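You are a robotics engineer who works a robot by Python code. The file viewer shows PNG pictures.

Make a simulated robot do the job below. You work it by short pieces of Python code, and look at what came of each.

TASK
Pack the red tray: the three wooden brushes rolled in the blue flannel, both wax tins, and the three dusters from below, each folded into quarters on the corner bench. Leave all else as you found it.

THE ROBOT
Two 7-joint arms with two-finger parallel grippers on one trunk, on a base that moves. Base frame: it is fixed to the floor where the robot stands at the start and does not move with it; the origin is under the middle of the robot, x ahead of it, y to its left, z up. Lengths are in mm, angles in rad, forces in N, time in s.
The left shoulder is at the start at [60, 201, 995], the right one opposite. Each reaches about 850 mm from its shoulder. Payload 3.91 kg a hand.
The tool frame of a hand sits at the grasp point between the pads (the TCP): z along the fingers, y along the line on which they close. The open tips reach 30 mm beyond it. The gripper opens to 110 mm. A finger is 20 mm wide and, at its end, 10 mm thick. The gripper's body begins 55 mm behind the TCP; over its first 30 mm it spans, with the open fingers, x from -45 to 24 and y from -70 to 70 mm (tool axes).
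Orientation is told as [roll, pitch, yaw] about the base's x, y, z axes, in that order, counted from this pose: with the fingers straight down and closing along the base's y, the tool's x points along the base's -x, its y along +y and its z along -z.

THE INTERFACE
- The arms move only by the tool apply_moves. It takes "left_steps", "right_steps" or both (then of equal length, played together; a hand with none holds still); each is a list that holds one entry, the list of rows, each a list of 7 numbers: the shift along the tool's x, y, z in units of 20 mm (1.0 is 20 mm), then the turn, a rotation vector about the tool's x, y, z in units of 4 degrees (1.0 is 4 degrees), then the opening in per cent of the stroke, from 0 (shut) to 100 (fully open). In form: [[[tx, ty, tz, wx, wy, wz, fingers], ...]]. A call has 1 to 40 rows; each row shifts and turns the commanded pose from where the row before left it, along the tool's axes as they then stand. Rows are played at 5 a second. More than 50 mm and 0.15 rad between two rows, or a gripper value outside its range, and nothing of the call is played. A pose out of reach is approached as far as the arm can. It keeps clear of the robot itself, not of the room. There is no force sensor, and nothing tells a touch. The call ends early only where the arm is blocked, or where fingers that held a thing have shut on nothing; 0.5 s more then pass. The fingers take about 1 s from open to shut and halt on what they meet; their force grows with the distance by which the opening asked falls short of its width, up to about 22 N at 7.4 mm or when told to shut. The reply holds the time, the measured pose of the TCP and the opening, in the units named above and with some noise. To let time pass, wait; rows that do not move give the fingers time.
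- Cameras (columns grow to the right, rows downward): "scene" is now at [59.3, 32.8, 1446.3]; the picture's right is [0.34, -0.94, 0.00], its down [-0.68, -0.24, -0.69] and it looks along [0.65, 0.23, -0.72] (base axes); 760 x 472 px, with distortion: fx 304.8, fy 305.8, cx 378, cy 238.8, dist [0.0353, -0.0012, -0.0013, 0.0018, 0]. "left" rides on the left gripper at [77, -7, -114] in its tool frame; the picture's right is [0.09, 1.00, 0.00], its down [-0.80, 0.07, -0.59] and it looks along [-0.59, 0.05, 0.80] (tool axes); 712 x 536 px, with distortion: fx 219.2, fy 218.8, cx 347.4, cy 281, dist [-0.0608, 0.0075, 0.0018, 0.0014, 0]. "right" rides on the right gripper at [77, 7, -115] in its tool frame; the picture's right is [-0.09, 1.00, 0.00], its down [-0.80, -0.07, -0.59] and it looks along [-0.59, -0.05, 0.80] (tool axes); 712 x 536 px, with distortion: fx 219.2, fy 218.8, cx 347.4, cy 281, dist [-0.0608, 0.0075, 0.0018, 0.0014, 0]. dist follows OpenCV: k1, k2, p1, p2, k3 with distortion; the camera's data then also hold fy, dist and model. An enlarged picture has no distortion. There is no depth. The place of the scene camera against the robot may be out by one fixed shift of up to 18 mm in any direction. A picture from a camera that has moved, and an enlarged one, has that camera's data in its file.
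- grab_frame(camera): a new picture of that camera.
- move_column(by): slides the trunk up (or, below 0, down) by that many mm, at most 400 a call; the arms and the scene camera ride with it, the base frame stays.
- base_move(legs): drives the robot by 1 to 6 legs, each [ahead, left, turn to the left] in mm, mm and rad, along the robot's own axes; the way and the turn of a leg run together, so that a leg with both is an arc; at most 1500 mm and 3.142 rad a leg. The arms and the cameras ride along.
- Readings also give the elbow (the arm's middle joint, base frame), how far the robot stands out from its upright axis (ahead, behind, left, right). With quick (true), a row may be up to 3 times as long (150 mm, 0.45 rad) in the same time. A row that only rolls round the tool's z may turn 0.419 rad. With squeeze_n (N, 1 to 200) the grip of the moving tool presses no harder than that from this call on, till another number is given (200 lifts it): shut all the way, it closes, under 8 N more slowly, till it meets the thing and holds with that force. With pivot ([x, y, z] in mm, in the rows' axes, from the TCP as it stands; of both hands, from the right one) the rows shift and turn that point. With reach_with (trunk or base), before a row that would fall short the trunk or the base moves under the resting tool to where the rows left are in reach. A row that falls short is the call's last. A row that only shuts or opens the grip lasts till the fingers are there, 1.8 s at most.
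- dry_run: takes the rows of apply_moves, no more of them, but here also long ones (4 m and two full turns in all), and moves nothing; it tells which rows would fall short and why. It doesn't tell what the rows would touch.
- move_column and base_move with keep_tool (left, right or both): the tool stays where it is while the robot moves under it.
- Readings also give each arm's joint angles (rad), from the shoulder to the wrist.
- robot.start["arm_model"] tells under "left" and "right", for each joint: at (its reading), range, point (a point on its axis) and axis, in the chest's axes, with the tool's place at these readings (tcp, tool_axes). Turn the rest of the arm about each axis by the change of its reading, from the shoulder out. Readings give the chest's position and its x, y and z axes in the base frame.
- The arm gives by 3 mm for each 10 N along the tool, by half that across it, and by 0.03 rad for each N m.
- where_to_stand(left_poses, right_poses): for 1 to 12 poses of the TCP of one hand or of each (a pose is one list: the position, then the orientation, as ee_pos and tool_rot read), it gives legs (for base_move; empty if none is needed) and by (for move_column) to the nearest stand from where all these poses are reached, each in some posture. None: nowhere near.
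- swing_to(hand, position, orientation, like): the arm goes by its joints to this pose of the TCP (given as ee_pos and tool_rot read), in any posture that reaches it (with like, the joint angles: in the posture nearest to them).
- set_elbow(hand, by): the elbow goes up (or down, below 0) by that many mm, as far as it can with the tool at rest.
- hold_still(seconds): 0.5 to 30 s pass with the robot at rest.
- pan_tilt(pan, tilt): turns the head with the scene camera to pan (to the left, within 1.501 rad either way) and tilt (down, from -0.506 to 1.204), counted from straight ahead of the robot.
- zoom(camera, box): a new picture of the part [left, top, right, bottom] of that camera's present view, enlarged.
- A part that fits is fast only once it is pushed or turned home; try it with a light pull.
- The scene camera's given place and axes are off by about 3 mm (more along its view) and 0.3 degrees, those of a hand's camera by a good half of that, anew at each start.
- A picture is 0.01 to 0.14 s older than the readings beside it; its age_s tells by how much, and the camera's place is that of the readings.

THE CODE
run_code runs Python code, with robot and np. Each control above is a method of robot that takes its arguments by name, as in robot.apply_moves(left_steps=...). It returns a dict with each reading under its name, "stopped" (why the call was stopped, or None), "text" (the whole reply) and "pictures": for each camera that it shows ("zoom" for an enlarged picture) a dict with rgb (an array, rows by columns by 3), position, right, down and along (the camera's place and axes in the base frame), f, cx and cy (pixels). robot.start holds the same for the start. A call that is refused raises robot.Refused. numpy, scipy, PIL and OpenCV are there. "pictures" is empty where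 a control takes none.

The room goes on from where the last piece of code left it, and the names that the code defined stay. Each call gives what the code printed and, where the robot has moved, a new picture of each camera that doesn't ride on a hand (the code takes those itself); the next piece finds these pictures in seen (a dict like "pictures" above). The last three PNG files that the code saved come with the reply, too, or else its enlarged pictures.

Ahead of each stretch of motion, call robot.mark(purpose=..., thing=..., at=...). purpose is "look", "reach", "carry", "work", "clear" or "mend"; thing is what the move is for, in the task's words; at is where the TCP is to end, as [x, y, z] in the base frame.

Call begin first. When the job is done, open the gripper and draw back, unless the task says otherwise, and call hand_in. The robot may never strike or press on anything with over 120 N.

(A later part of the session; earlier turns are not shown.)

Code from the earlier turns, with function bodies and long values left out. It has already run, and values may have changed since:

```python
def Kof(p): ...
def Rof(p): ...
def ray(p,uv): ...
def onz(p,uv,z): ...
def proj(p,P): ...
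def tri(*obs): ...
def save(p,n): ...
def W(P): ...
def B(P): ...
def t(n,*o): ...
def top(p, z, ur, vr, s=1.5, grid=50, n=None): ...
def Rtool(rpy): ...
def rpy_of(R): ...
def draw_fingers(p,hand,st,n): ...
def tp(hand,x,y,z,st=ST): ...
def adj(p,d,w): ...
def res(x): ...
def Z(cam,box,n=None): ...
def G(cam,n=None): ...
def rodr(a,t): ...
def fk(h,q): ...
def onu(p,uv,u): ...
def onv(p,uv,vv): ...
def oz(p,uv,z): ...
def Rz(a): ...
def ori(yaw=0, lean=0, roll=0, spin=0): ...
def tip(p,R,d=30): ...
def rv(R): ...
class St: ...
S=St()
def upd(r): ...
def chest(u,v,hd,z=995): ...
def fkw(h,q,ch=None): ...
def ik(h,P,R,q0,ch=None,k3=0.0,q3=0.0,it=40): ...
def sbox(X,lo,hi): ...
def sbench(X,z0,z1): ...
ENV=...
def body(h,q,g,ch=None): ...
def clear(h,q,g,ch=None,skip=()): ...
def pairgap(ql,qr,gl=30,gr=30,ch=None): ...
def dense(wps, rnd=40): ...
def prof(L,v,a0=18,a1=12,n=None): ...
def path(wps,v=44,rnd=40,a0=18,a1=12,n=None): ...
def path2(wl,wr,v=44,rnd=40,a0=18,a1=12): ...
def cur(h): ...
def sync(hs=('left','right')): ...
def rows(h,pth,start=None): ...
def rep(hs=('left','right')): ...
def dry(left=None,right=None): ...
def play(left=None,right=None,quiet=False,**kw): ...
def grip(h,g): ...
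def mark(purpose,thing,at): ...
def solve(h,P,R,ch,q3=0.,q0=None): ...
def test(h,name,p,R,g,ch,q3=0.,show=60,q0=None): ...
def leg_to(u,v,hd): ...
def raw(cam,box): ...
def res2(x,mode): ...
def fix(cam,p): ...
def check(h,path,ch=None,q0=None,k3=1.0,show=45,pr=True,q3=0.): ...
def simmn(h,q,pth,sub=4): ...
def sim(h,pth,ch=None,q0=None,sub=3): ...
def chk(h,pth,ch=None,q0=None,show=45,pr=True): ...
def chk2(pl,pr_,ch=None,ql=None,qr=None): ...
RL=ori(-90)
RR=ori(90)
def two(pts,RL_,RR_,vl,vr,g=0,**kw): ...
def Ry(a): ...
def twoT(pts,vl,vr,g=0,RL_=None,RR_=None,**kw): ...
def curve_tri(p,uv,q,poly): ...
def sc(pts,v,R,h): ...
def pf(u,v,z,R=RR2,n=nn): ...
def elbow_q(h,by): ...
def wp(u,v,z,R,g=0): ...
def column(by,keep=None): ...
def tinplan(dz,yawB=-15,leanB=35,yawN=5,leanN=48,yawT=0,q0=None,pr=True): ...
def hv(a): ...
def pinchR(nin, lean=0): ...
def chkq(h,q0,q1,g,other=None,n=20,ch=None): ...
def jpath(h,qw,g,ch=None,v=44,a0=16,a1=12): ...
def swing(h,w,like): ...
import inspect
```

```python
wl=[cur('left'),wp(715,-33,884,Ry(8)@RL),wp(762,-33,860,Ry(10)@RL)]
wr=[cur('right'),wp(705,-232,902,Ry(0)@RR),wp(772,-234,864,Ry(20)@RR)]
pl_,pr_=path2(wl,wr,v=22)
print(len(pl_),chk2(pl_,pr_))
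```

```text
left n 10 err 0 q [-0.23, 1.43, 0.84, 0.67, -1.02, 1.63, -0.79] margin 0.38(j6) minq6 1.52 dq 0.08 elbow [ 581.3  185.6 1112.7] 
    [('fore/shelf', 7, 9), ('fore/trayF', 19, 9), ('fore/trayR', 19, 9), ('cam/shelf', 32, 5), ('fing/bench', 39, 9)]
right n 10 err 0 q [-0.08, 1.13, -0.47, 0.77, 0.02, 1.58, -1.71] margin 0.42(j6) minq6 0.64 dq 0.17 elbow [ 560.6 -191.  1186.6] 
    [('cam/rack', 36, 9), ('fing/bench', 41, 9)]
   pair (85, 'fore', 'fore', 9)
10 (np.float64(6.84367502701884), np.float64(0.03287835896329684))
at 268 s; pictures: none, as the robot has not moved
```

```python
wl=[cur('left'),wp(715,-33,884,Ry(6)@RL),wp(760,-33,860,Ry(0)@RL)]
wr=[cur('right'),wp(705,-232,902,Ry(0)@RR),wp(772,-234,864,Ry(14)@RR)]
pl_,pr_=path2(wl,wr,v=22)
print(len(pl_),chk2(pl_,pr_))
```

```text
left n 9 err 0 q [-0.17, 1.33, 0.82, 0.96, -1.11, 1.43, -0.63] margin 0.49(j6) minq6 1.43 dq 0.02 elbow [ 578.3  216.7 1138.9] 
    [('fore/shelf', 21, 8), ('fore/trayF', 32, 8), ('fore/trayR', 32, 8), ('cam/shelf', 34, 5), ('fing/bench', 40, 0)]
right n 9 err 0 q [-0.11, 1.04, -0.47, 0.94, 0.02, 1.41, -1.71] margin 0.60(j6) minq6 0.63 dq 0.16 elbow [ 545.3 -191.5 1215.1] 
    [('cam/rack', 36, 8), ('fing/bench', 42, 8)]
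   pair (84, 'fore', 'fore', 8)
9 (np.float64(21.34021312631978), np.float64(0.04016697639535538))
at 268 s; pictures: none, as the robot has not moved
```

```python
mark('mend','grey duster',(760,-33,890))
play(left=pl_,right=pr_)
z1=Z('scene',[370,190,550,320],'z1.png')
z2=Z('left',[150,100,450,330],'z2.png')
z3=Z('right',[260,130,560,350],'z3.png')
```

```text
left at [760.5 -34.  890.3] off [ 0.5 -1.   0.3] rot off [-0.1  0.  -0. ] gap 1.9 q [-0.18, 1.31, 0.79, 0.97, -1.08, 1.42, -0.63] elbow [ 575.4  217.3 1144. ]
  right at [ 780.1 -234.3  891.7] off [ 0.8 -0.3 -1.4] rot off [0.2 0.1 0. ] gap 1.9 q [-0.11, 1.03, -0.47, 0.95, 0.02, 1.4, -1.71] elbow [ 543.6 -190.4 1217. ]
  t 270.4 chest [ 197.4   38.8 1043.1] hd 0.1 stopped None
at 270 s; pictures: scene, z1.png, z2.png, z3.png
```

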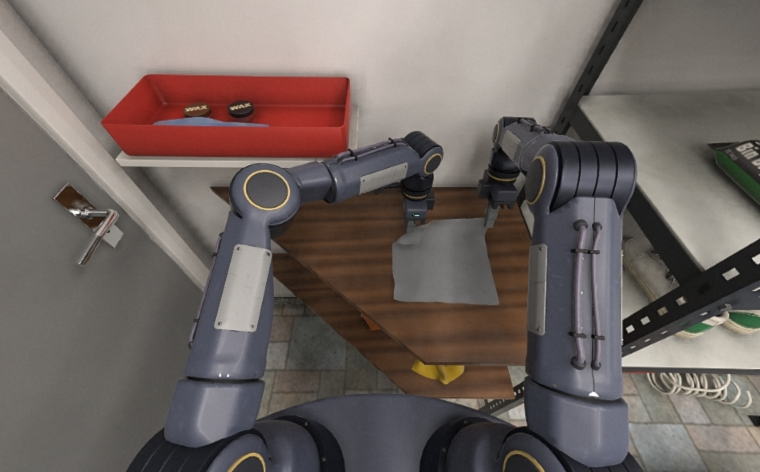

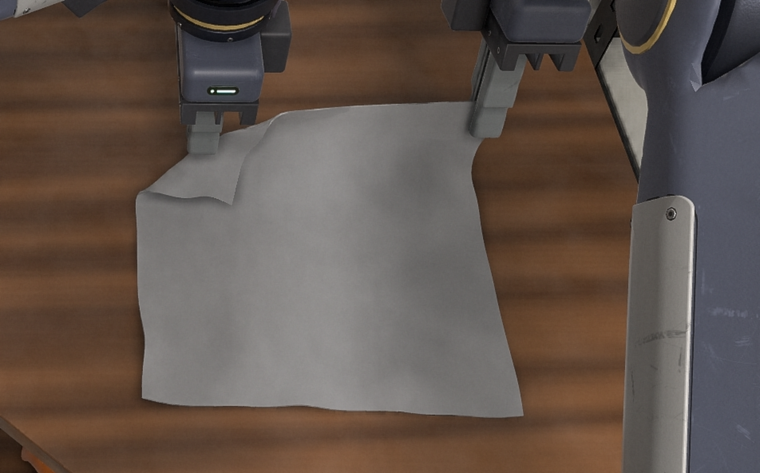

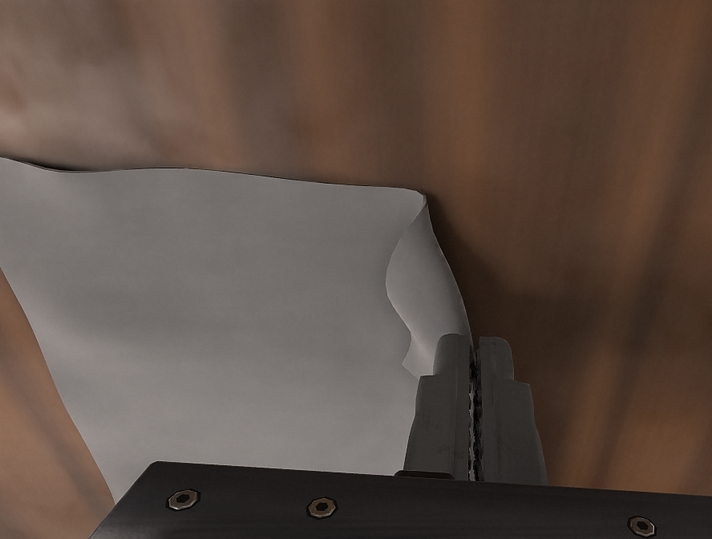

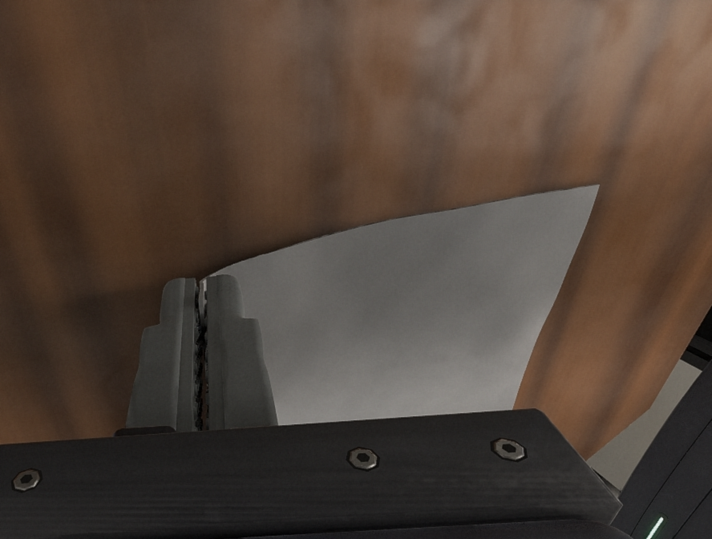

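```python
print('D',oz(z1,(142,399),821),'C',oz(z1,(523,416),821), 'C right cam',oz(z3,(599,184),821))
print('left edge', oz(z1,(137,195),823), oz(z2,(425,192),823))
t('A',(z1,(233,205)),(z2,(403,365)))
t('E',(z1,(137,195)),(z2,(425,192)))
top(z1,821,(540,840),(-280,60),2,n='t1.png')
```

```text
D [580.   11.3 821. ] C [ 570.5 -229.7  821. ] C right cam [ 570.8 -230.6  821. ]
left edge [740.3  11.4 823. ] [739.1  11.5 823. ]
A [731.4 -57.4 823.9] [0. 0.]
E [739.2  11.6 824.4] [0.2 0.2]
at 270 s; pictures: t1.png
```

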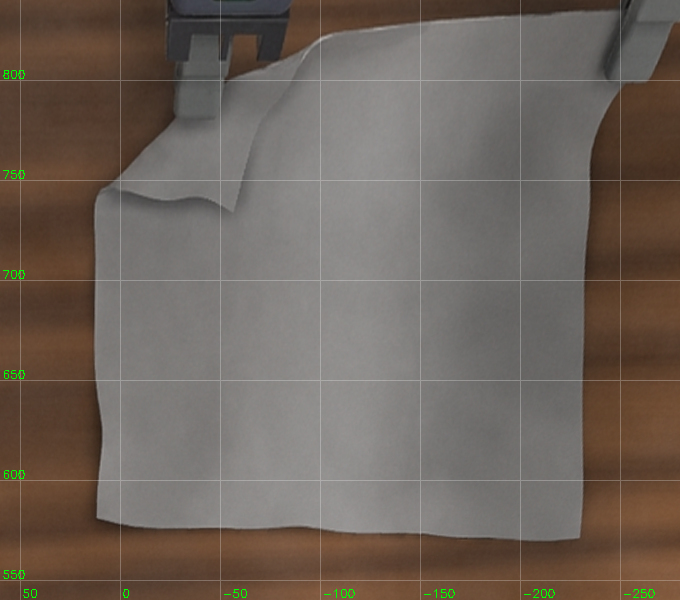

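```python
import re
# look at what the earlier pinch code did
names=[k for k,v in globals().items() if callable(v) and getattr(v,'__module__',None) in (None,'__main__',globals().get('__name__'))]
print(names)
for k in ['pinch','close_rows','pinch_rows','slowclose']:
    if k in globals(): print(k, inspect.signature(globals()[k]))
wl=[cur('left'),wp(768,-33,828,Ry(6)@RL)]
wr=[cur('right'),wp(789,-232,828,Ry(32)@RR)]
pl_,pr_=path2(wl,wr,v=20)
print(len(pl_),chk2(pl_,pr_))
print(pl_[-1])
```

```text
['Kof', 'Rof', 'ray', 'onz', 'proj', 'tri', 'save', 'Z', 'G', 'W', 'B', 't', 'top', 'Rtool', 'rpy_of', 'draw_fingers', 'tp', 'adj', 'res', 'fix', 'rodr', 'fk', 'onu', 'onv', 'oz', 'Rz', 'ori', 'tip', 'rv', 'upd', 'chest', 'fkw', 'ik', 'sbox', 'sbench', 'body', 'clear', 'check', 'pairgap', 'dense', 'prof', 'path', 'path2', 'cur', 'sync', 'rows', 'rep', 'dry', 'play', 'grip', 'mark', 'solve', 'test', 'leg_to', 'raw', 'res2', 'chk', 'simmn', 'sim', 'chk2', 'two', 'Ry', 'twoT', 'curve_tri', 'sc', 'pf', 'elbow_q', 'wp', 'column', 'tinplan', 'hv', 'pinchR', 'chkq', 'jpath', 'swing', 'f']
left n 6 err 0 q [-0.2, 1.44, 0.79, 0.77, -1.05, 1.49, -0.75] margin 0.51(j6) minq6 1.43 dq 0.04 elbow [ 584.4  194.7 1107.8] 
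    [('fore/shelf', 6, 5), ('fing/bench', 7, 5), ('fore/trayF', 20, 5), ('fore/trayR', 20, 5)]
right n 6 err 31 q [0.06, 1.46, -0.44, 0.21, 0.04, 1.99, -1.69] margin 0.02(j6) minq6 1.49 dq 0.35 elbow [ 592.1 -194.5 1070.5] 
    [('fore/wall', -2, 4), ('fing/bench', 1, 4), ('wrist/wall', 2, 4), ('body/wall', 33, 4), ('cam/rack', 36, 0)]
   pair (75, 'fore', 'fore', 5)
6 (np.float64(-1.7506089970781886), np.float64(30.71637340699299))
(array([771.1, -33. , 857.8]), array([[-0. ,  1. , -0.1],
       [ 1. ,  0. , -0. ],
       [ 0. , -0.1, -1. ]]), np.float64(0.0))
at 270 s; pictures: none, as the robot has not moved
```

```python
for tl,tr in [(-4,8),(-8,4)]:
    wl=[cur('left'),wp(767,-33,830,Ry(tl)@RL)]
    wr=[cur('right'),wp(786,-232,834,Ry(tr)@RR)]
    pl_,pr_=path2(wl,wr,v=20)
    print(len(pl_),chk2(pl_,pr_))
wl=[cur('left'),wp(767,-33,830,Ry(-6)@RL)]
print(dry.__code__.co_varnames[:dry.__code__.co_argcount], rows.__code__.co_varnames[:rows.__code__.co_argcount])
```

```text
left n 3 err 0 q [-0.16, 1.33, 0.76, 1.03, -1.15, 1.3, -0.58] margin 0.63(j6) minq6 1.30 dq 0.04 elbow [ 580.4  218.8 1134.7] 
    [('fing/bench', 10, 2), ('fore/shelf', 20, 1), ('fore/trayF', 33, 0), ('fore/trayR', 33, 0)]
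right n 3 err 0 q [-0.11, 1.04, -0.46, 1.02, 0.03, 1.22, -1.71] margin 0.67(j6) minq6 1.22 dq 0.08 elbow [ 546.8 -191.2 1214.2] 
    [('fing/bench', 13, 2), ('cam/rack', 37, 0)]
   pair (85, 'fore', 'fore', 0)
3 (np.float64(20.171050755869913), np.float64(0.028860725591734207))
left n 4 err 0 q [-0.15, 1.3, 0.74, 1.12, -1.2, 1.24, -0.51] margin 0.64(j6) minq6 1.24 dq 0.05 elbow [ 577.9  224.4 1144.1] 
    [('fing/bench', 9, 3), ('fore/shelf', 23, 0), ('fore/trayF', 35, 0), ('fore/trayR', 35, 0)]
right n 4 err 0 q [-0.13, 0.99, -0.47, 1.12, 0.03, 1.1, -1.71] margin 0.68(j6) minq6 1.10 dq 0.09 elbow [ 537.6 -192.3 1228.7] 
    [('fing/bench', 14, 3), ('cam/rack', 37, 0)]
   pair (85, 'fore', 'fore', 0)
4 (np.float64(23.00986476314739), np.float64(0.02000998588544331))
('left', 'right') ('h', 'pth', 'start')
at 270 s; pictures: none, as the robot has not moved
```

```python
wl=[cur('left'),wp(767,-33,830,Ry(-4)@RL)]
wr=[cur('right'),wp(786,-232,834,Ry(8)@RR)]
pl_,pr_=path2(wl,wr,v=16)
# release rows
pl_+= [wp(768,-33,830,Ry(-4)@RL,16),wp(770,-33,831,Ry(-4)@RL,20),wp(772,-33,834,Ry(-4)@RL,20)]
pr_+= [wp(787,-232,834,Ry(8)@RR,16),wp(790,-232,835,Ry(8)@RR,22),wp(793,-232,838,Ry(8)@RR,26)]
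a,b=path2([pl_[-1],wp(768,-28,872,Ry(-4)@RL,24),wp(701,-4,862,RL,42)],[pr_[-1],wp(785,-228,876,Ry(4)@RR,30),wp(692,-214,862,RR,42)],v=30,rnd=25)
pl_+=a; pr_+=b
print(len(pl_),chk2(pl_,pr_))
mark('reach','grey duster',(701,-4,892))
play(left=pl_,right=pr_)
z1=Z('scene',[370,190,550,320],'z1.png')
z2=Z('left',[180,110,520,360],'z2.png')
z3=Z('right',[180,110,520,360],'z3.png')
```

```text
left n 12 err 0 q [-0.06, 1.17, 0.81, 1.34, -1.08, 1.32, -0.46] margin 0.63(j6) minq6 1.30 dq 0.10 elbow [ 566.2  266.5 1174.1] 
    [('fing/bench', 9, 3), ('fore/shelf', 19, 5), ('cam/shelf', 28, 8), ('fore/trayF', 33, 6), ('fore/trayR', 33, 6)]
right n 12 err 0 q [-0.3, 0.69, -0.53, 1.65, -0.03, 0.83, -1.66] margin 0.67(j6) minq6 0.83 dq 0.16 elbow [ 463.6 -193.1 1308.6] 
    [('fing/bench', 12, 3), ('cam/rack', 37, 0)]
   pair (85, 'fore', 'fore', 0)
12 (np.float64(18.608059894531834), np.float64(0.037257186137691106))
  left at [701.4  -4.3 891.8] off [ 0.4 -0.3 -0.2] rot off [-0.  -0.  -0.1] gap 42.6 q [-0.06, 1.18, 0.82, 1.34, -1.1, 1.33, -0.46] elbow [ 565.4  268.2 1172. ]
  right at [ 691.9 -214.6  890.8] off [-0.1 -0.6 -1.2] rot off [ 0.2  0.2 -0.1] gap 42.2 q [-0.29, 0.7, -0.53, 1.65, -0.02, 0.83, -1.68] elbow [ 462. -191. 1309.]
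  t 273.6 chest [ 197.    39.  1043.8] hd 0.1 stopped None
at 274 s; pictures: scene, z1.png, z2.png, z3.png
```

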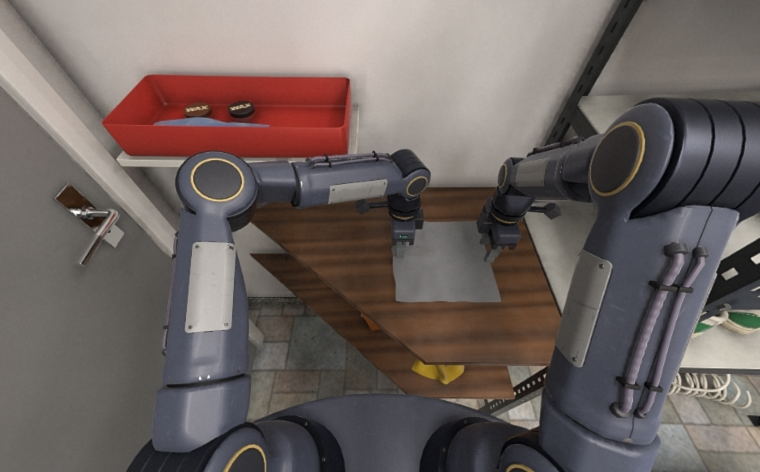

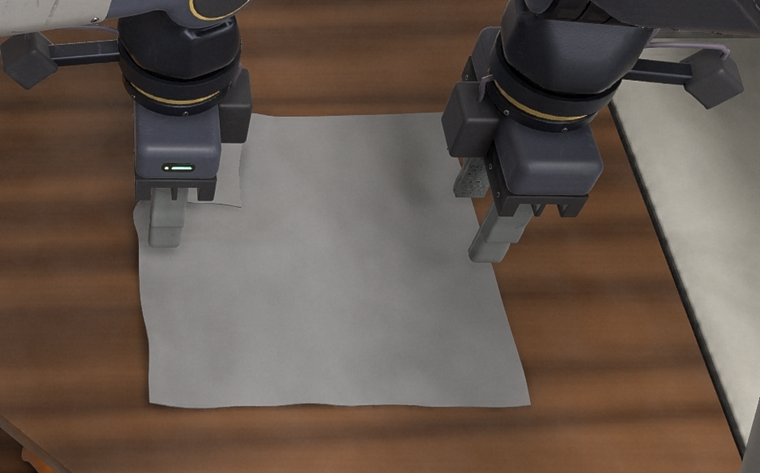

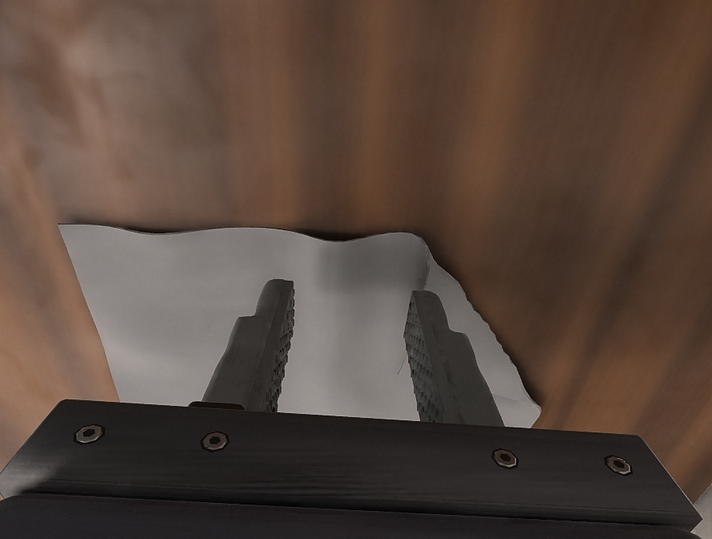

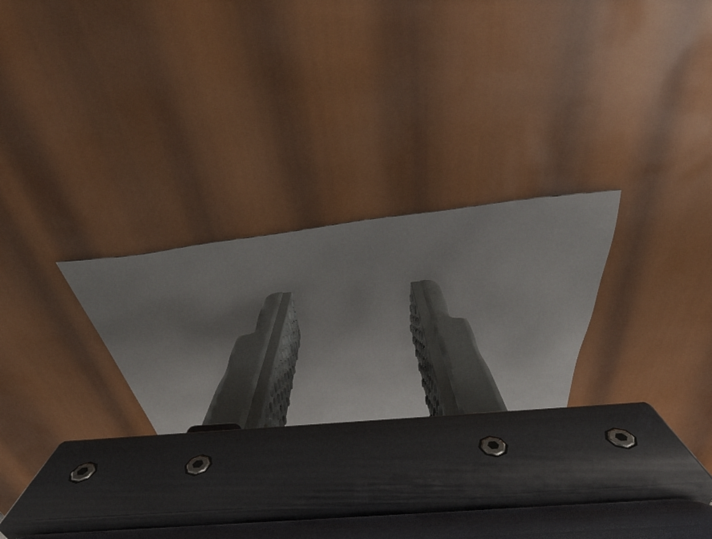

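```python
print('D',oz(z1,(150,403),821),oz(z2,(58,224),821))
print('C',oz(z1,(530,405),821),oz(z3,(620,191),821))
print('B',oz(z3,(56,262),821))
print('A flap tip',oz(z1,(241,207),823))
print('E',oz(z2,(420,235),825),oz(z1,(135,205),825))
for uv in [(150,232),(250,228),(330,241),(400,232),(425,285)]: print(oz(z2,uv,822))
print('right edge',oz(z3,(340,227),821))
top(z2,821,(560,820),(-140,60),3,n='t1.png')
```

```text
D [577.3   6.4 821. ] [572.7   4.4 821. ]
C [ 578.2 -236.1  821. ] [ 578.5 -236.7  821. ]
B [ 823.9 -229.1  821. ]
A flap tip [730.6 -63.2 823. ]
E [728.4  14.2 825. ] [730.2  13.2 825. ]
[612.    4.6 822. ]
[655.3  10.  822. ]
[690.1   7.3 822. ]
[720.1  13.8 822. ]
[735.6  -9.9 822. ]
right edge [ 694.7 -232.8  821. ]
at 274 s; pictures: t1.png
```

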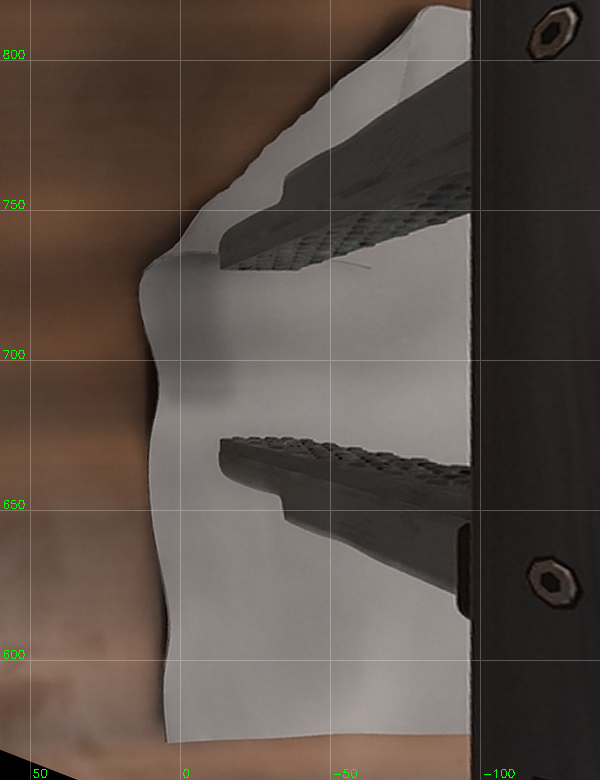

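```python
def closing(u,v,R,zc,g0=42,press=3.6,step=4,ease=0.8):
    out=[]; g=g0-step
    while g>=13:
        out.append(wp(u,v,zc-press,R,g)); g-=step
    out.append(wp(u,v,zc-press*0.75,R,8))
    out.append(wp(u,v,zc-press*0.5,R,0))
    out.append(wp(u,v,zc-ease,R,0))
    out.append(wp(u,v,zc-ease,R,0))
    return out
Lp=(697,-8); Rp=(701.2,-218)
pl_,pr_=path2([cur('left'),wp(*Lp,836,RL,42),wp(*Lp,817.6,RL,42)],[cur('right'),wp(*Rp,836,RR,42),wp(*Rp,818.4,RR,42)],v=14,rnd=8,a0=8,a1=4)
print(len(pl_))
mark('reach','grey duster',(697,-8,848))
play(left=pl_,right=pr_)
z2=Z('left',[200,170,500,380],'z2.png')
z3=Z('right',[200,170,500,380],'z3.png')
```

```text
5
  left at [697.6  -8.1 851.7] off [ 0.6 -0.1  4.1] rot off [-0.  -0.1 -0.1] gap 42.6 q [-0.05, 1.25, 0.79, 1.35, -1.15, 1.26, -0.42] elbow [ 573.3  263.4 1151. ]
  right at [ 702.  -218.8  851.6] off [ 0.8 -0.8  3.2] rot off [ 0.1  0.1 -0.1] gap 41.8 q [-0.22, 0.79, -0.49, 1.61, 0.0, 0.75, -1.7] elbow [ 488.8 -192.8 1286. ]
  t 275.0 chest [ 195.7   39.3 1044. ] hd 0.1 stopped None
at 275 s; pictures: scene, z2.png, z3.png
```

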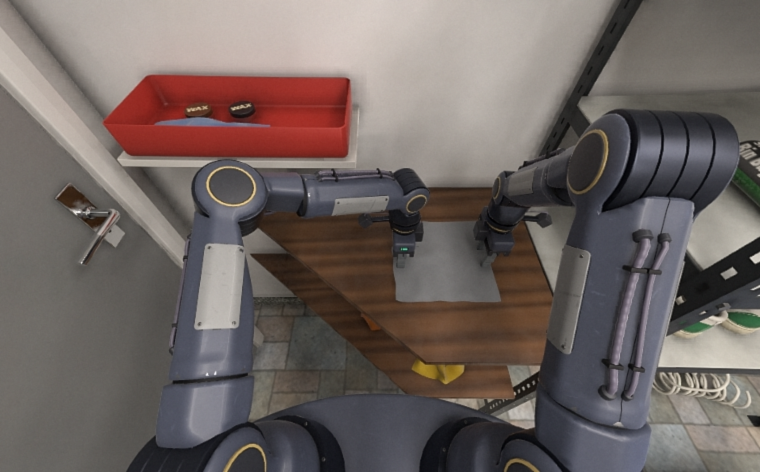

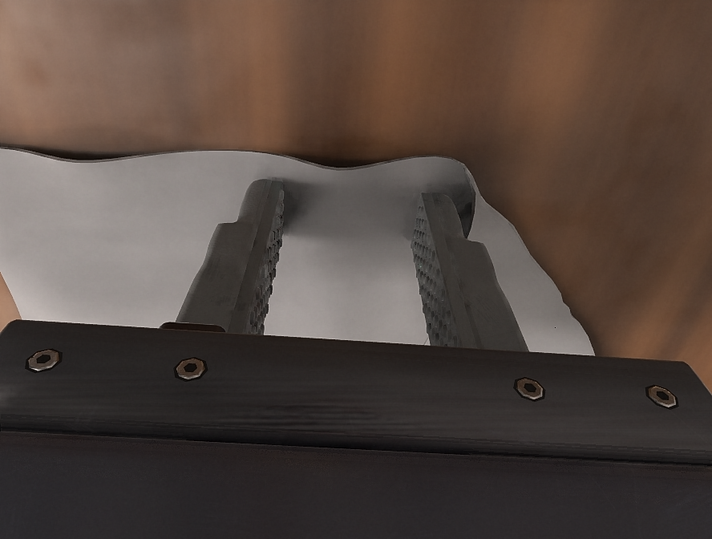

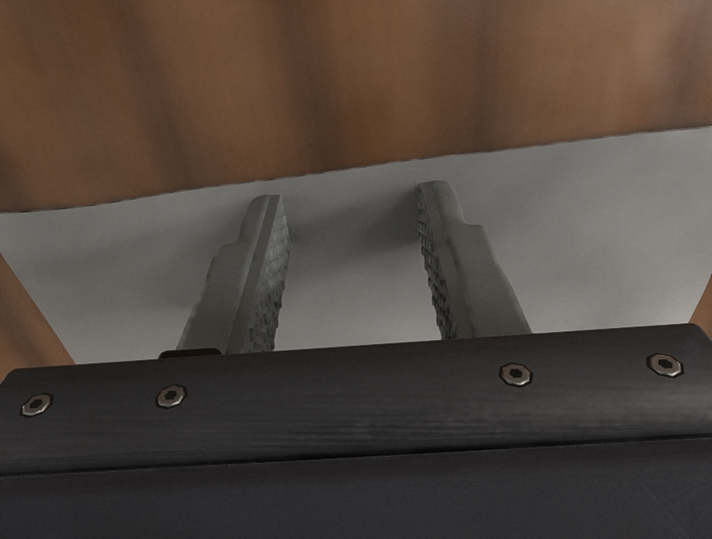

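```python
mark('work','grey duster',(697,-8,851))
play(left=closing(*Lp,RL,821.4,press=3.7),right=closing(*Rp,RR,821.8,press=3.4))
z1=Z('scene',[370,190,550,320],'z1.png')
z2=Z('left',[200,170,500,380],'z2.png')
z3=Z('right',[200,170,500,380],'z3.png')
```

```text
left at [697.5  -8.4 851.9] off [ 0.5 -0.4  1.3] rot off [-0.2  0.  -0.1] gap 2.7 q [-0.05, 1.24, 0.79, 1.35, -1.15, 1.26, -0.42] elbow [ 573.6  264.4 1151. ]
  right at [ 702.7 -218.6  851.8] off [ 1.5 -0.6  0.8] rot off [-0.1 -0.   0. ] gap 2.7 q [-0.23, 0.79, -0.5, 1.62, -0.0, 0.75, -1.69] elbow [ 488.3 -191.6 1286. ]
  t 279.4 chest [ 196.5   39.1 1043.5] hd 0.1 stopped None
at 279 s; pictures: scene, z1.png, z2.png, z3.png
```

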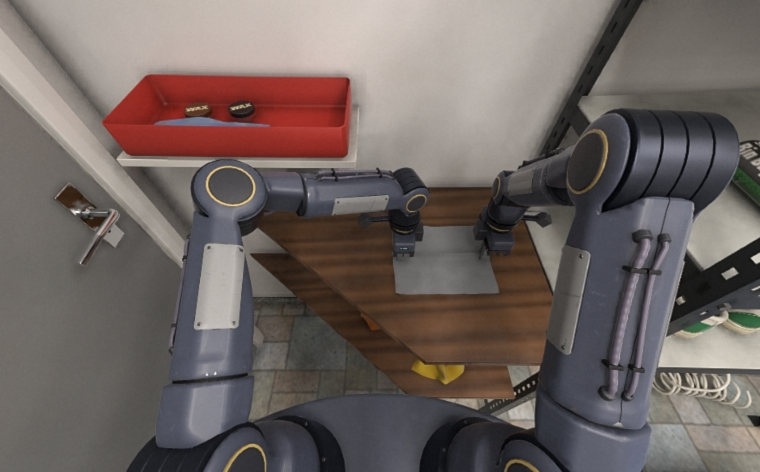

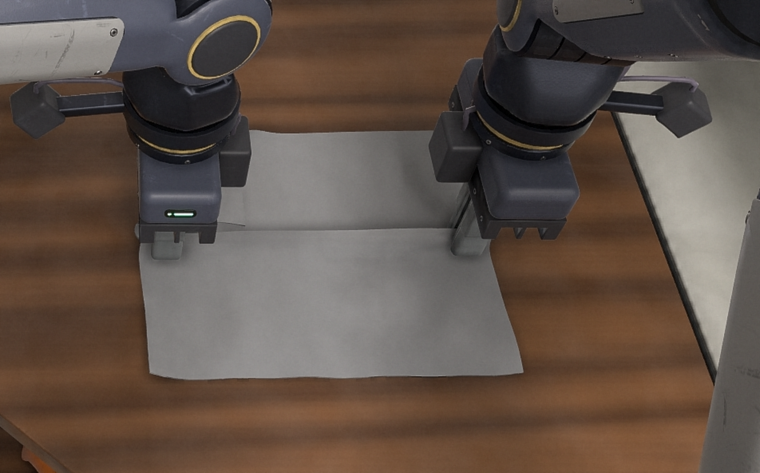

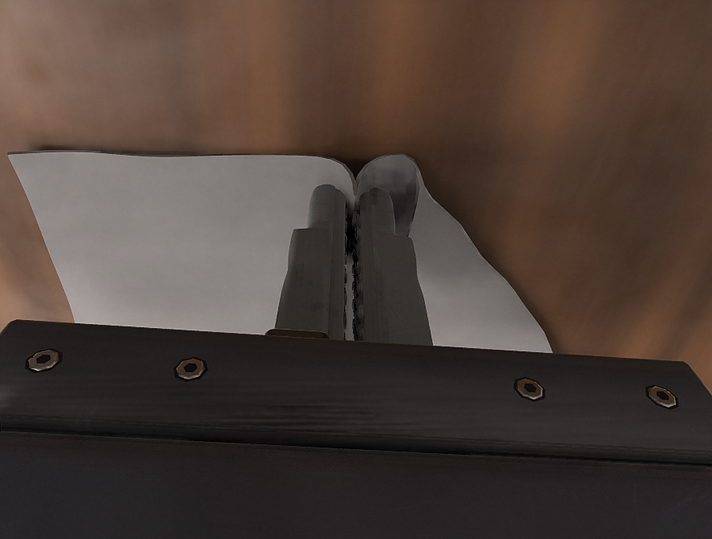

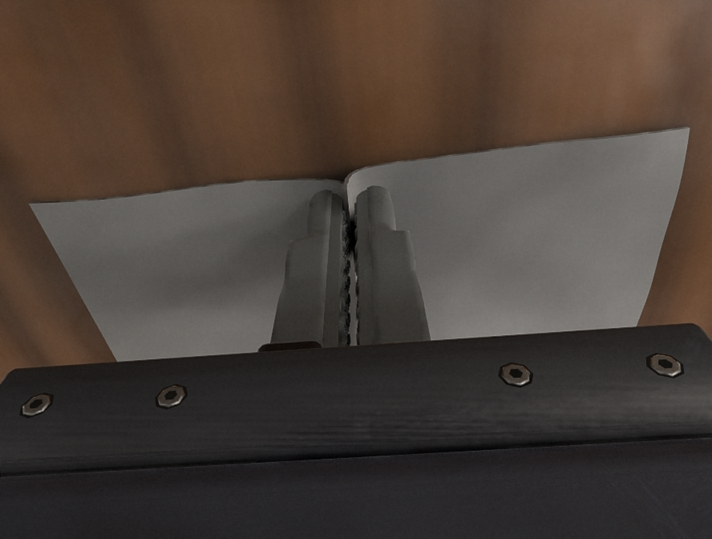

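```python
print('C',oz(z3,(689,127),821),'B',oz(z3,(30,203),821),'D',oz(z2,(8,153),822))
pl_,pr_=path2([cur('left'),wp(697,-8,880,RL),wp(680,-8,936,RL)],[cur('right'),wp(701.2,-218,880,RR),wp(684,-218,936,RR)],v=22,rnd=30)
print(len(pl_),chk2(pl_,pr_))
mark('work','grey duster',(680,-8,966))
play(left=pl_,right=pr_)
z1=Z('scene',[370,190,550,320],'z1.png')
z2=Z('left',[200,150,500,380],'z2.png')
z3=Z('right',[200,150,500,380],'z3.png')
```

```text
C [ 600.9 -237.9  821. ] B [ 805.1 -231.6  821. ] D [592.3   3.8 822. ]
left n 6 err 0 q [-0.09, 1.06, 0.9, 1.35, -1.01, 1.45, -0.44] margin 0.56(j6) minq6 1.29 dq 0.04 elbow [ 548.3  272.3 1208.1] 
    [('fing/bench', 19, 0), ('cam/shelf', 41, 3), ('fore/shelf', 41, 0)]
right n 6 err 0 q [-0.38, 0.55, -0.56, 1.61, -0.08, 1.01, -1.64] margin 1.00(j6) minq6 0.79 dq 0.05 elbow [ 420.  -200.7 1336.5] 
    [('fing/bench', 19, 0)]
   pair (102, 'fore', 'fore', 0)
6 (np.float64(40.74079323939297), np.float64(0.02841857392694095))
  left at [680.7  -8.4 966.7] off [ 0.7 -0.4  0.7] rot off [-0.1  0.  -0.1] gap 2.7 q [-0.09, 1.06, 0.9, 1.35, -1.01, 1.46, -0.44] elbow [ 547.1  273.5 1208. ]
  right at [ 684.4 -218.7  965.2] off [ 0.4 -0.7 -0.8] rot off [-0.1  0.2  0. ] gap 2.7 q [-0.39, 0.55, -0.58, 1.61, -0.07, 1.02, -1.64] elbow [ 417.4 -197.9 1336. ]
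  t 281.2 chest [ 196.8   38.9 1042.2] hd 0.1 stopped None
at 282 s; pictures: scene, z1.png, z2.png, z3.png
```

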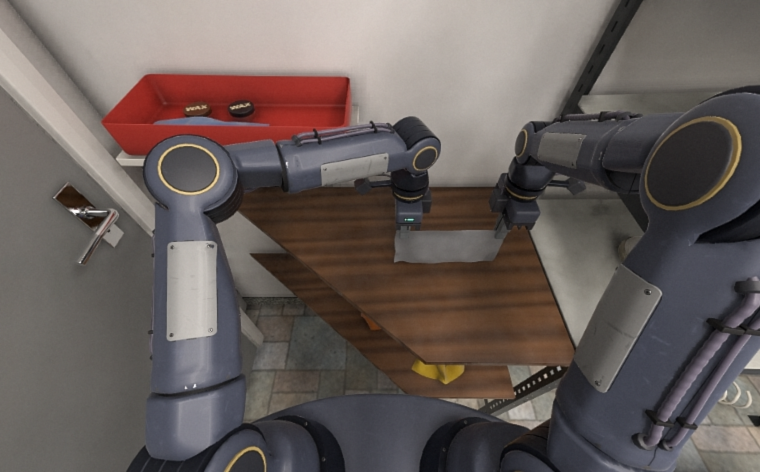

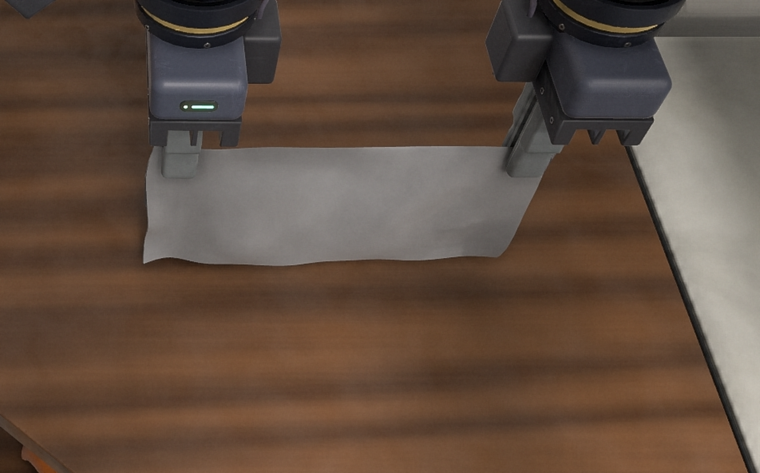

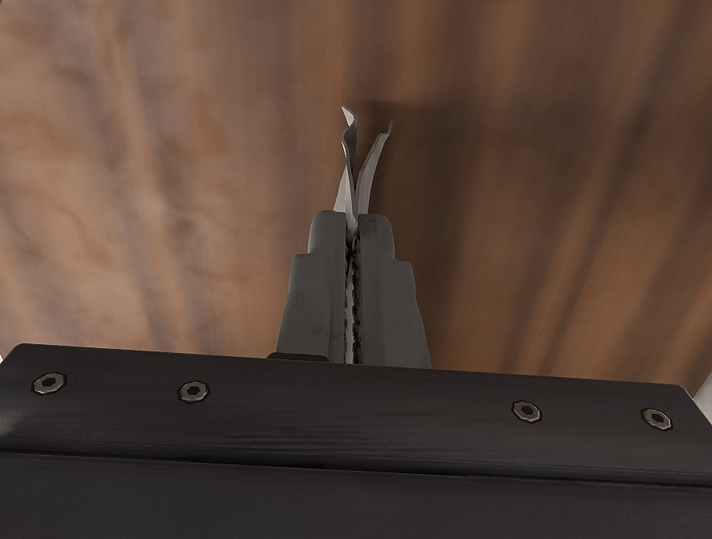

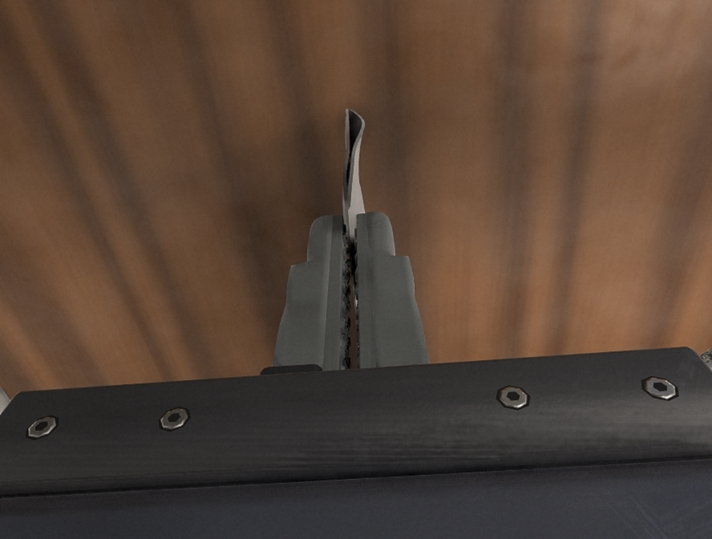

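```python
from scipy.spatial.transform import Rotation as Rot
def Rzd(a): return Rot.from_euler('z',a,degrees=True).as_matrix()
def Rxd(a): return Rot.from_euler('x',a,degrees=True).as_matrix()
def pair(u,v,z,phi,s,al=0,be=0,g=0,dz=(0,0)):
    """two fingertip waypoints on a crease; phi: heading right->left hand; s: tip separation; al: outward splay; be: lean toward heading phi-90"""
    e=np.array([np.cos(np.radians(phi)),np.sin(np.radians(phi))])
    A=Rzd(phi-90)@Ry(be)
    l=wp(u+e[0]*s/2,v+e[1]*s/2,z+dz[0],A@Rxd(-al)@RL,g)
    r=wp(u-e[0]*s/2,v-e[1]*s/2,z+dz[1],A@Rxd(al)@RR,g)
    return l,r
l,r=pair(680,-110,830,90,90,15,0); print(l[0],r[0])
def ppath(seq,start=True,**kw):
    wl=[cur('left')] if start else []; wr=[cur('right')] if start else []
    for l,r in seq: wl.append(l); wr.append(r)
    return path2(wl,wr,**kw)
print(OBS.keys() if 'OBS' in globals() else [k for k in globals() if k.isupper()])
print(robot.start['text'][:3000])
```

```text
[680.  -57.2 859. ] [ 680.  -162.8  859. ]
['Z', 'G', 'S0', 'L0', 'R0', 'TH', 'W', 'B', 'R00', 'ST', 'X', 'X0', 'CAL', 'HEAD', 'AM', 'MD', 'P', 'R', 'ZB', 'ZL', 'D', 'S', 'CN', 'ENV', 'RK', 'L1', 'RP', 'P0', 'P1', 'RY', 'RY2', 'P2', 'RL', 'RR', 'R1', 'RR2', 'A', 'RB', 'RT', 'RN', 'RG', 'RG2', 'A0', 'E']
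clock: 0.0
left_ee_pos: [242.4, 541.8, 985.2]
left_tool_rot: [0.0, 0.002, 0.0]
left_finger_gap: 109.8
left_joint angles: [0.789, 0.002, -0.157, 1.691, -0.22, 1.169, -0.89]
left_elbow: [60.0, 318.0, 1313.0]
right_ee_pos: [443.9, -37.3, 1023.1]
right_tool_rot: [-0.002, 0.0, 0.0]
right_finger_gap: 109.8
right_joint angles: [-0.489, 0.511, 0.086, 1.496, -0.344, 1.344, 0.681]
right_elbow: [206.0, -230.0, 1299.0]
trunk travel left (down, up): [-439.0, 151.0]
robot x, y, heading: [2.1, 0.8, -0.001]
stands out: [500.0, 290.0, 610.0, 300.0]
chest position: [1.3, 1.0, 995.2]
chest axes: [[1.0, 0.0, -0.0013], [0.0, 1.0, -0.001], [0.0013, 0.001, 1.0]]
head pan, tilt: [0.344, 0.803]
at 282 s; pictures: none, as the robot has not moved
```

```python
print(ENV)
print({k:getattr(S,k) for k in dir(S) if not k.startswith('_') and k in('c','cP','hd','cR')})
def hvv(a): return np.array([np.cos(np.radians(a)),np.sin(np.radians(a))])
def plan12(cu,cv,phi1,sgn,phi2):
    # half-fold centre (cu,cv); crease1 heading phi1; dragged toward heading phi1-90*sgn
    d=hvv(phi1-90*sgn); c=np.array([cu,cv])
    p0=c-d*70; p1=c+d*42
    seq=[pair(*p0,936,phi1,210),pair(*p1,824,phi1,210)]
    a,b=ppath(seq,v=30)
    seq2=[seq[-1],pair(*(c+d*50),880,phi1,210,g=30),pair(cu,cv,870,phi2,92,14,0,42),pair(cu,cv,822,phi2,92,14,0,42)]
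    a2,b2=ppath(seq2,start=False,v=30)
    return a+a2,b+b2
for args in [(620,-110,135,-1,45),(620,-110,135,1,45),(620,-130,45,1,135),(620,-130,45,-1,135),(620,-130,160,-1,70),(620,-130,20,-1,110)]:
    print(args); a,b=plan12(*args); chk2(a,b)
```

```text
{'wall': <function <lambda> at 0x7f529ea34540>, 'bench': <function <lambda> at 0x7f529ea345e0>, 'low': <function <lambda> at 0x7f529ea34680>, 'shelf': <function <lambda> at 0x7f529ea34720>, 'trayF': <function <lambda> at 0x7f529ea347c0>, 'trayB': <function <lambda> at 0x7f529ea34860>, 'trayR': <function <lambda> at 0x7f529ea34900>, 'trayL': <function <lambda> at 0x7f529ea349a0>, 'door': <function <lambda> at 0x7f529ea34a40>, 'handle': <function <lambda> at 0x7f529ea34ae0>, 'rack': <function <lambda> at 0x7f529ea34b80>}
{'c': array([ 196.8,   38.9, 1042.2]), 'cP': {'left': array([680.,  -8., 966.]), 'right': array([ 684., -218.,  966.])}, 'cR': {'left': array([[-0.,  1.,  0.],
       [ 1.,  0.,  0.],
       [ 0.,  0., -1.]]), 'right': array([[-0., -1.,  0.],
       [-1.,  0.,  0.],
       [-0.,  0., -1.]])}}
(620, -110, 135, -1, 45)
left n 37 err 0 q [-0.03, 1.4, 1.0, 1.3, -1.11, 1.31, -1.18] margin 0.57(j6) minq6 1.03 dq 0.12 elbow [ 587.7  252.1 1100.7] 
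    [('fing/bench', 0, 36)]
right n 37 err 0 q [-0.38, 0.55, -0.52, 2.21, 0.37, 0.27, -1.2] margin 0.44(j4) minq6 0.27 dq 0.10 elbow [ 421.1 -200.1 1334.8] 
    [('fing/bench', 0, 36)]
   pair (27, 'body', 'body', 28)
(620, -110, 135, 1, 45)
left n 37 err 0 q [-0.03, 1.38, 0.98, 1.3, -1.09, 1.3, -1.19] margin 0.57(j6) minq6 1.03 dq 0.15 elbow [ 587.   251.1 1104.8] 
    [('fing/bench', 0, 36)]
right n 37 err 0 q [-0.39, 0.56, -0.53, 2.21, 0.4, 0.27, -1.24] margin 0.44(j4) minq6 0.27 dq 0.10 elbow [ 421.2 -197.3 1335.1] 
    [('fing/bench', 0, 36)]
   pair (27, 'body', 'body', 28)
(620, -130, 45, 1, 135)
left n 37 err 0 q [-0.27, 1.13, 0.69, 1.75, -1.32, 0.89, 0.92] margin 0.52(j6) minq6 0.89 dq 0.13 elbow [ 549.8  213.  1205.8] 
    [('fing/bench', 0, 36), ('cam/shelf', 39, 5)]
right n 37 err 0 q [-0.04, 0.74, -0.17, 1.66, -0.1, 0.9, -2.35] margin 0.39(j4) minq6 0.51 dq 0.17 elbow [ 484.4 -240.1 1279.2] 
    [('fing/bench', 0, 36)]
   pair (27, 'body', 'body', 28)
(620, -130, 45, -1, 135)
left n 37 err 0 q [-0.29, 1.11, 0.65, 1.75, -1.29, 0.86, 0.91] margin 0.39(j6) minq6 0.86 dq 0.15 elbow [ 545.6  209.  1212.6] 
    [('fing/bench', 0, 36), ('cam/shelf', 38, 1)]
right n 37 err 0 q [-0.09, 0.75, -0.25, 1.66, -0.03, 0.9, -2.41] margin 0.33(j4) minq6 0.38 dq 0.12 elbow [ 485.5 -227.8 1281.9] 
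    [('fing/bench', 0, 36), ('cam/rack', 39, 6)]
   pair (27, 'body', 'body', 28)
(620, -130, 160, -1, 70)
left n 42 err 0 q [-0.03, 1.31, 0.92, 1.46, -1.13, 1.12, -0.65] margin 0.56(j6) minq6 1.04 dq 0.12 elbow [ 581.8  260.  1126.5] 
    [('fing/bench', 0, 41)]
right n 42 err 0 q [-0.2, 0.56, -0.46, 2.06, 0.29, 0.48, -1.67] margin 0.29(j7) minq6 0.48 dq 0.07 elbow [ 433.1 -228.  1322.7] 
    [('fing/bench', 0, 41)]
   pair (27, 'body', 'body', 33)
(620, -130, 20, -1, 110)
left n 42 err 0 q [-0.15, 1.14, 0.74, 1.71, -1.21, 0.87, 0.3] margin 0.32(j6) minq6 0.87 dq 0.18 elbow [ 559.4  244.6 1189.4] 
    [('fing/bench', 0, 41), ('cam/shelf', 42, 1)]
right n 42 err 0 q [-0.04, 0.66, -0.25, 1.8, 0.03, 0.76, -2.08] margin 0.31(j4) minq6 0.37 dq 0.12 elbow [ 463.7 -246.3 1295.6] 
    [('fing/bench', 0, 41)]
   pair (27, 'body', 'body', 33)
at 282 s; pictures: none, as the robot has not moved
```

```python
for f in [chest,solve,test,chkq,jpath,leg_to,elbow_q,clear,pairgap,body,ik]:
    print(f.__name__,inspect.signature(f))
print(chest())
import dis
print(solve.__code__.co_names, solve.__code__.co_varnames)
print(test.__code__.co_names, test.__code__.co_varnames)
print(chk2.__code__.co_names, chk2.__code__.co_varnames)
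```

```text
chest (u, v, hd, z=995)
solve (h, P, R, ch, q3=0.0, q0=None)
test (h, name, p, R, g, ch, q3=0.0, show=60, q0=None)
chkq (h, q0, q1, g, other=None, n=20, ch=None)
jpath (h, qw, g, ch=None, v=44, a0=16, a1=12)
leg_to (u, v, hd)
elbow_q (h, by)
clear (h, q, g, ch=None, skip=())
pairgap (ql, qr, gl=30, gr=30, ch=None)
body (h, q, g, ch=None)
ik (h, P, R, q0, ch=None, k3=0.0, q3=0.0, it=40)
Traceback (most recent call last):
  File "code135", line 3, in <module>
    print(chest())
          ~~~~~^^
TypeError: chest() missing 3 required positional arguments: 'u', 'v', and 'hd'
at 282 s; pictures: none, as the robot has not moved
```

```python
print(chest(196,39,0,1043))
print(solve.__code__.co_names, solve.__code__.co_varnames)
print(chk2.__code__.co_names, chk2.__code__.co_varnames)
import io,contextlib
def ikpair(pp,ch,ql=None,qr=None):
    out=[]
    for h,w,q0 in (('left',pp[0],ql),('right',pp[1],qr)):
        r=solve(h,w[0],w[1],ch,0.0,q0 if q0 is not None else np.array(S.q[h]))
        out.append(r)
    return out
print(ikpair(pair(900,200,1190,90,96,7,-30),chest(300,130,0,1140)))
```

```text
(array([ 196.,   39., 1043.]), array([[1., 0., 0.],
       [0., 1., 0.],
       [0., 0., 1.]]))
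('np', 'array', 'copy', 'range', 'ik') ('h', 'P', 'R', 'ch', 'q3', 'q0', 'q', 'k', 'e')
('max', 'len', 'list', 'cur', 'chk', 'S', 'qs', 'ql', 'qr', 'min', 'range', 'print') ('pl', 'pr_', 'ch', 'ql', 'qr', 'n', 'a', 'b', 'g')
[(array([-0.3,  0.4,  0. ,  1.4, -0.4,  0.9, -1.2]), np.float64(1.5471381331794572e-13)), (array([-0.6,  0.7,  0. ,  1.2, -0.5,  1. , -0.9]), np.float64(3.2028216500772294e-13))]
at 282 s; pictures: none, as the robot has not moved
```

```python
def trial(seq,ch,v=40):
    qs=ikpair(seq[0],ch)
    a,b=ppath(seq,start=False,v=v)
    return chk2(a,b,ch,qs[0][0],qs[1][0])
tray=[pair(880,200,1290,90,96,7,-35),pair(905,200,1200,90,96,7,-35),pair(812,200,1100,90,96,7,-22,30)]
for c in [(196,39,0,1143),(230,120,0,1143),(280,150,0,1143)]:
    print('tray',c); trial(tray,chest(*c))
edge=[pair(430,-200,820,90,90,10,-75,40),pair(480,-200,960,90,90,10,-35,10)]
for c in [(-80,-60,-10,1043),(-120,-100,-5,1043),(-50,39,-20,1043)]:
    print('front',c); trial(edge,chest(*c))
edge=[pair(610,168,820,50.4,90,10,-70,40),pair(610,168,960,50.4,90,10,-35,10)]
for c in [(100,200,-15,1043),(50,250,-20,1043),(100,120,0,1043)]:
    print('chamfer',c); trial(edge,chest(*c))
```

```text
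tray (196, 39, 0, 1143)
left n 8 err 0 q [-0.07, 0.56, -0.03, 1.38, -0.27, 0.84, -1.47] margin 0.81(j4) minq6 0.84 dq 0.11 elbow [ 433.4  325.1 1417.3] 
    [('fing/trayF', -4, 7), ('fing/shelf', 7, 7), ('body/trayF', 16, 7), ('wrist/trayF', 28, 7)]
right n 8 err 19 q [-0.61, 1.0, 0.0, 0.96, -0.46, 1.03, -0.84] margin 0.08(j4) minq6 1.03 dq 0.25 elbow [ 488.2  -73.  1370.3] 
    [('fing/trayF', -4, 7), ('fing/shelf', 7, 7), ('body/trayF', 16, 7), ('body/trayR', 17, 7), ('fing/trayR', 18, 7), ('wrist/trayF', 28, 7), ('wrist/trayR', 30, 7)]
   pair (28, 'body', 'body', 1)
tray (230, 120, 0, 1143)
left n 8 err 0 q [-0.25, 0.53, -0.03, 1.52, -0.38, 0.79, -1.21] margin 0.96(j6) minq6 0.79 dq 0.10 elbow [ 454.2  380.4 1432. ] 
    [('fing/trayF', -4, 7), ('fing/shelf', 7, 7), ('body/trayF', 16, 7), ('wrist/trayF', 28, 7)]
right n 8 err 0 q [-0.53, 0.76, -0.01, 1.33, -0.48, 0.88, -0.86] margin 0.76(j4) minq6 0.88 dq 0.11 elbow [ 488.8  -56.  1414.3] 
    [('fing/trayF', -4, 7), ('fing/shelf', 7, 7), ('body/trayF', 16, 7), ('body/trayR', 17, 7), ('fing/trayR', 18, 7), ('wrist/trayF', 28, 7), ('wrist/trayR', 30, 7)]
   pair (28, 'body', 'body', 0)
tray (280, 150, 0, 1143)
left n 8 err 0 q [-0.35, 0.44, -0.04, 1.7, -0.44, 0.74, -1.05] margin 0.95(j4) minq6 0.74 dq 0.09 elbow [ 474.2  408.2 1447.7] 
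    [('fing/trayF', -4, 7), ('fing/shelf', 7, 7), ('body/trayF', 16, 7), ('wrist/trayF', 28, 7)]
right n 8 err 0 q [-0.54, 0.6, -0.02, 1.58, -0.51, 0.8, -0.81] margin 0.94(j6) minq6 0.80 dq 0.10 elbow [ 501.3  -56.4 1439.5] 
    [('fing/trayF', -4, 7), ('fing/shelf', 7, 7), ('body/trayF', 16, 7), ('body/trayR', 17, 7), ('fing/trayR', 18, 7), ('wrist/trayF', 28, 7), ('wrist/trayR', 30, 7)]
   pair (28, 'body', 'body', 0)
front (-80, -60, -10, 1043)
left n 8 err 0 q [-0.37, 0.68, 0.18, 1.71, -1.22, 0.63, -0.09] margin 0.33(j5) minq6 0.56 dq 0.38 elbow [ 209.8  110.  1317.4] 
    [('fing/bench', 12, 1)]
right n 8 err 0 q [-0.49, 0.58, -0.38, 1.74, 0.19, 0.32, -1.84] margin 0.48(j4) minq6 0.07 dq 0.28 elbow [ 100.7 -312.5 1338.9] 
    [('fing/bench', 12, 1), ('cam/rack', 20, 7)]
   pair (32, 'body', 'body', 0)
front (-120, -100, -5, 1043)
left n 8 err 0 q [-0.36, 0.73, 0.14, 1.59, -1.07, 0.57, -0.35] margin 0.16(j5) minq6 0.41 dq 0.54 elbow [ 167.6   86.6 1306.9] 
    [('fing/bench', 12, 1)]
right n 8 err 0 q [-0.6, 0.67, -0.55, 1.66, 0.39, 0.35, -1.9] margin 0.56(j4) minq6 0.10 dq 0.28 elbow [  95.2 -302.5 1332.7] 
    [('fing/bench', 12, 1), ('cam/rack', 20, 7)]
   pair (32, 'body', 'body', 0)
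front (-50, 39, -20, 1043)
left n 8 err 0 q [-0.37, 0.73, 0.28, 1.68, -1.3, 0.82, 0.14] margin 0.62(j6) minq6 0.79 dq 0.26 elbow [ 274.7  144.7 1307.9] 
    [('fing/bench', 12, 1)]
right n 8 err 0 q [0.09, 0.61, 0.34, 1.66, -0.49, 0.45, -1.52] margin 0.58(j4) minq6 0.04 dq 0.28 elbow [  78.6 -341.1 1298.2] 
    [('fing/bench', 12, 1), ('cam/rack', 20, 7)]
   pair (32, 'body', 'body', 0)
chamfer (100, 200, -15, 1043)
left n 7 err 0 q [0.83, 0.64, 1.13, 1.92, -0.99, 0.62, -1.32] margin 0.11(j5) minq6 0.17 dq 0.56 elbow [ 401.3  567.6 1246.8] 
    [('upper/door', -104, 0), ('fore/door', -98, 0), ('fore/handle', 15, 1), ('fing/bench', 18, 0)]
right n 7 err 0 q [-0.58, 0.76, 0.31, 1.76, -1.29, 0.99, 0.44] margin 0.72(j6) minq6 0.98 dq 0.19 elbow [ 300.   -26.7 1318.3] 
    [('fing/bench', 18, 0)]
   pair (32, 'body', 'body', 0)
chamfer (50, 250, -20, 1043)
left n 7 err 0 q [0.76, 0.75, 1.11, 1.76, -1.08, 0.7, -1.25] margin 0.12(j5) minq6 0.29 dq 0.55 elbow [ 409.7  580.7 1222.9] 
    [('upper/door', -108, 0), ('fore/door', -102, 0), ('fore/handle', 11, 1), ('fing/bench', 18, 0)]
right n 7 err 0 q [-0.5, 0.83, 0.32, 1.59, -1.3, 0.93, 0.23] margin 0.76(j2) minq6 0.90 dq 0.22 elbow [ 253.7   -1.8 1298.4] 
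    [('fing/bench', 18, 0)]
   pair (32, 'body', 'body', 0)
chamfer (100, 120, 0, 1043)
left n 7 err 0 q [-0.18, 0.51, -0.12, 1.75, -2.73, -0.57, 0.54] margin 0.08(j5) minq6 0.04 dq 0.36 elbow [ 320.   393.3 1331.4] 
    [('upper/door', -58, 0), ('fore/door', -52, 0), ('fing/bench', 18, 0)]
right n 7 err 0 q [-0.55, 0.74, 0.3, 1.77, -1.25, 1.12, 0.61] margin 0.64(j6) minq6 1.12 dq 0.15 elbow [ 352.5  -55.6 1318.8] 
    [('fing/bench', 18, 0)]
   pair (32, 'body', 'body', 0)
at 282 s; pictures: none, as the robot has not moved
```

```python
def laypath(c,phi,sgn,s,al=0,zb=820,tilt=20,z0=940,L=101,drag=25,xend=44,t0=0):
    d=hvv(phi-90*sgn); c=np.array(c,float)
    xt=xend-(L-5)-drag   # touch-down
    P_=lambda x,z,be,g=0: pair(*(c+d*x),z,phi,s,al,be*sgn,g)
    return [P_(xt-16,z0,t0),P_(xt,zb+L,t0),P_(xt+32,zb+L-16,t0+(tilt-t0)*0.3),P_(xend-18,zb+22,tilt),P_(xend,zb+8,tilt)],P_
seq,PP=laypath((655,-105),135,-1,210,z0=936)
a,b=ppath(seq,v=22,rnd=20)
rel=[PP(45,830,20,16),PP(46,834,20,34),PP(47,837,20,42)]
a+=[x[0] for x in rel]; b+=[x[1] for x in rel]
seq2=[rel[-1],PP(52,872,14,42),pair(655,-105,872,45,96,7,0,42)]
a2,b2=ppath(seq2,start=False,v=30,rnd=25)
print(len(a),len(a2)); chk2(a+a2,b+b2)
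print(dry(left=(a+a2)[:40],right=(b+b2)[:40]))
```

```text
24 20
left n 44 err 0 q [-0.13, 1.31, 0.97, 1.17, -1.1, 1.43, -1.23] margin 0.56(j6) minq6 1.23 dq 0.13 elbow [ 579.5  231.1 1136.9] 
    [('fing/bench', 4, 21)]
right n 44 err 0 q [-0.68, 0.59, -0.77, 2.01, 0.23, 0.61, -0.97] margin 0.31(j7) minq6 0.45 dq 0.12 elbow [ 402.9 -148.5 1346.2] 
    [('fing/bench', 4, 21), ('upper/rack', 30, 21), ('fore/rack', 36, 21)]
   pair (13, 'body', 'body', 37)
dry: every row is in reach
None
at 282 s; pictures: scene
```

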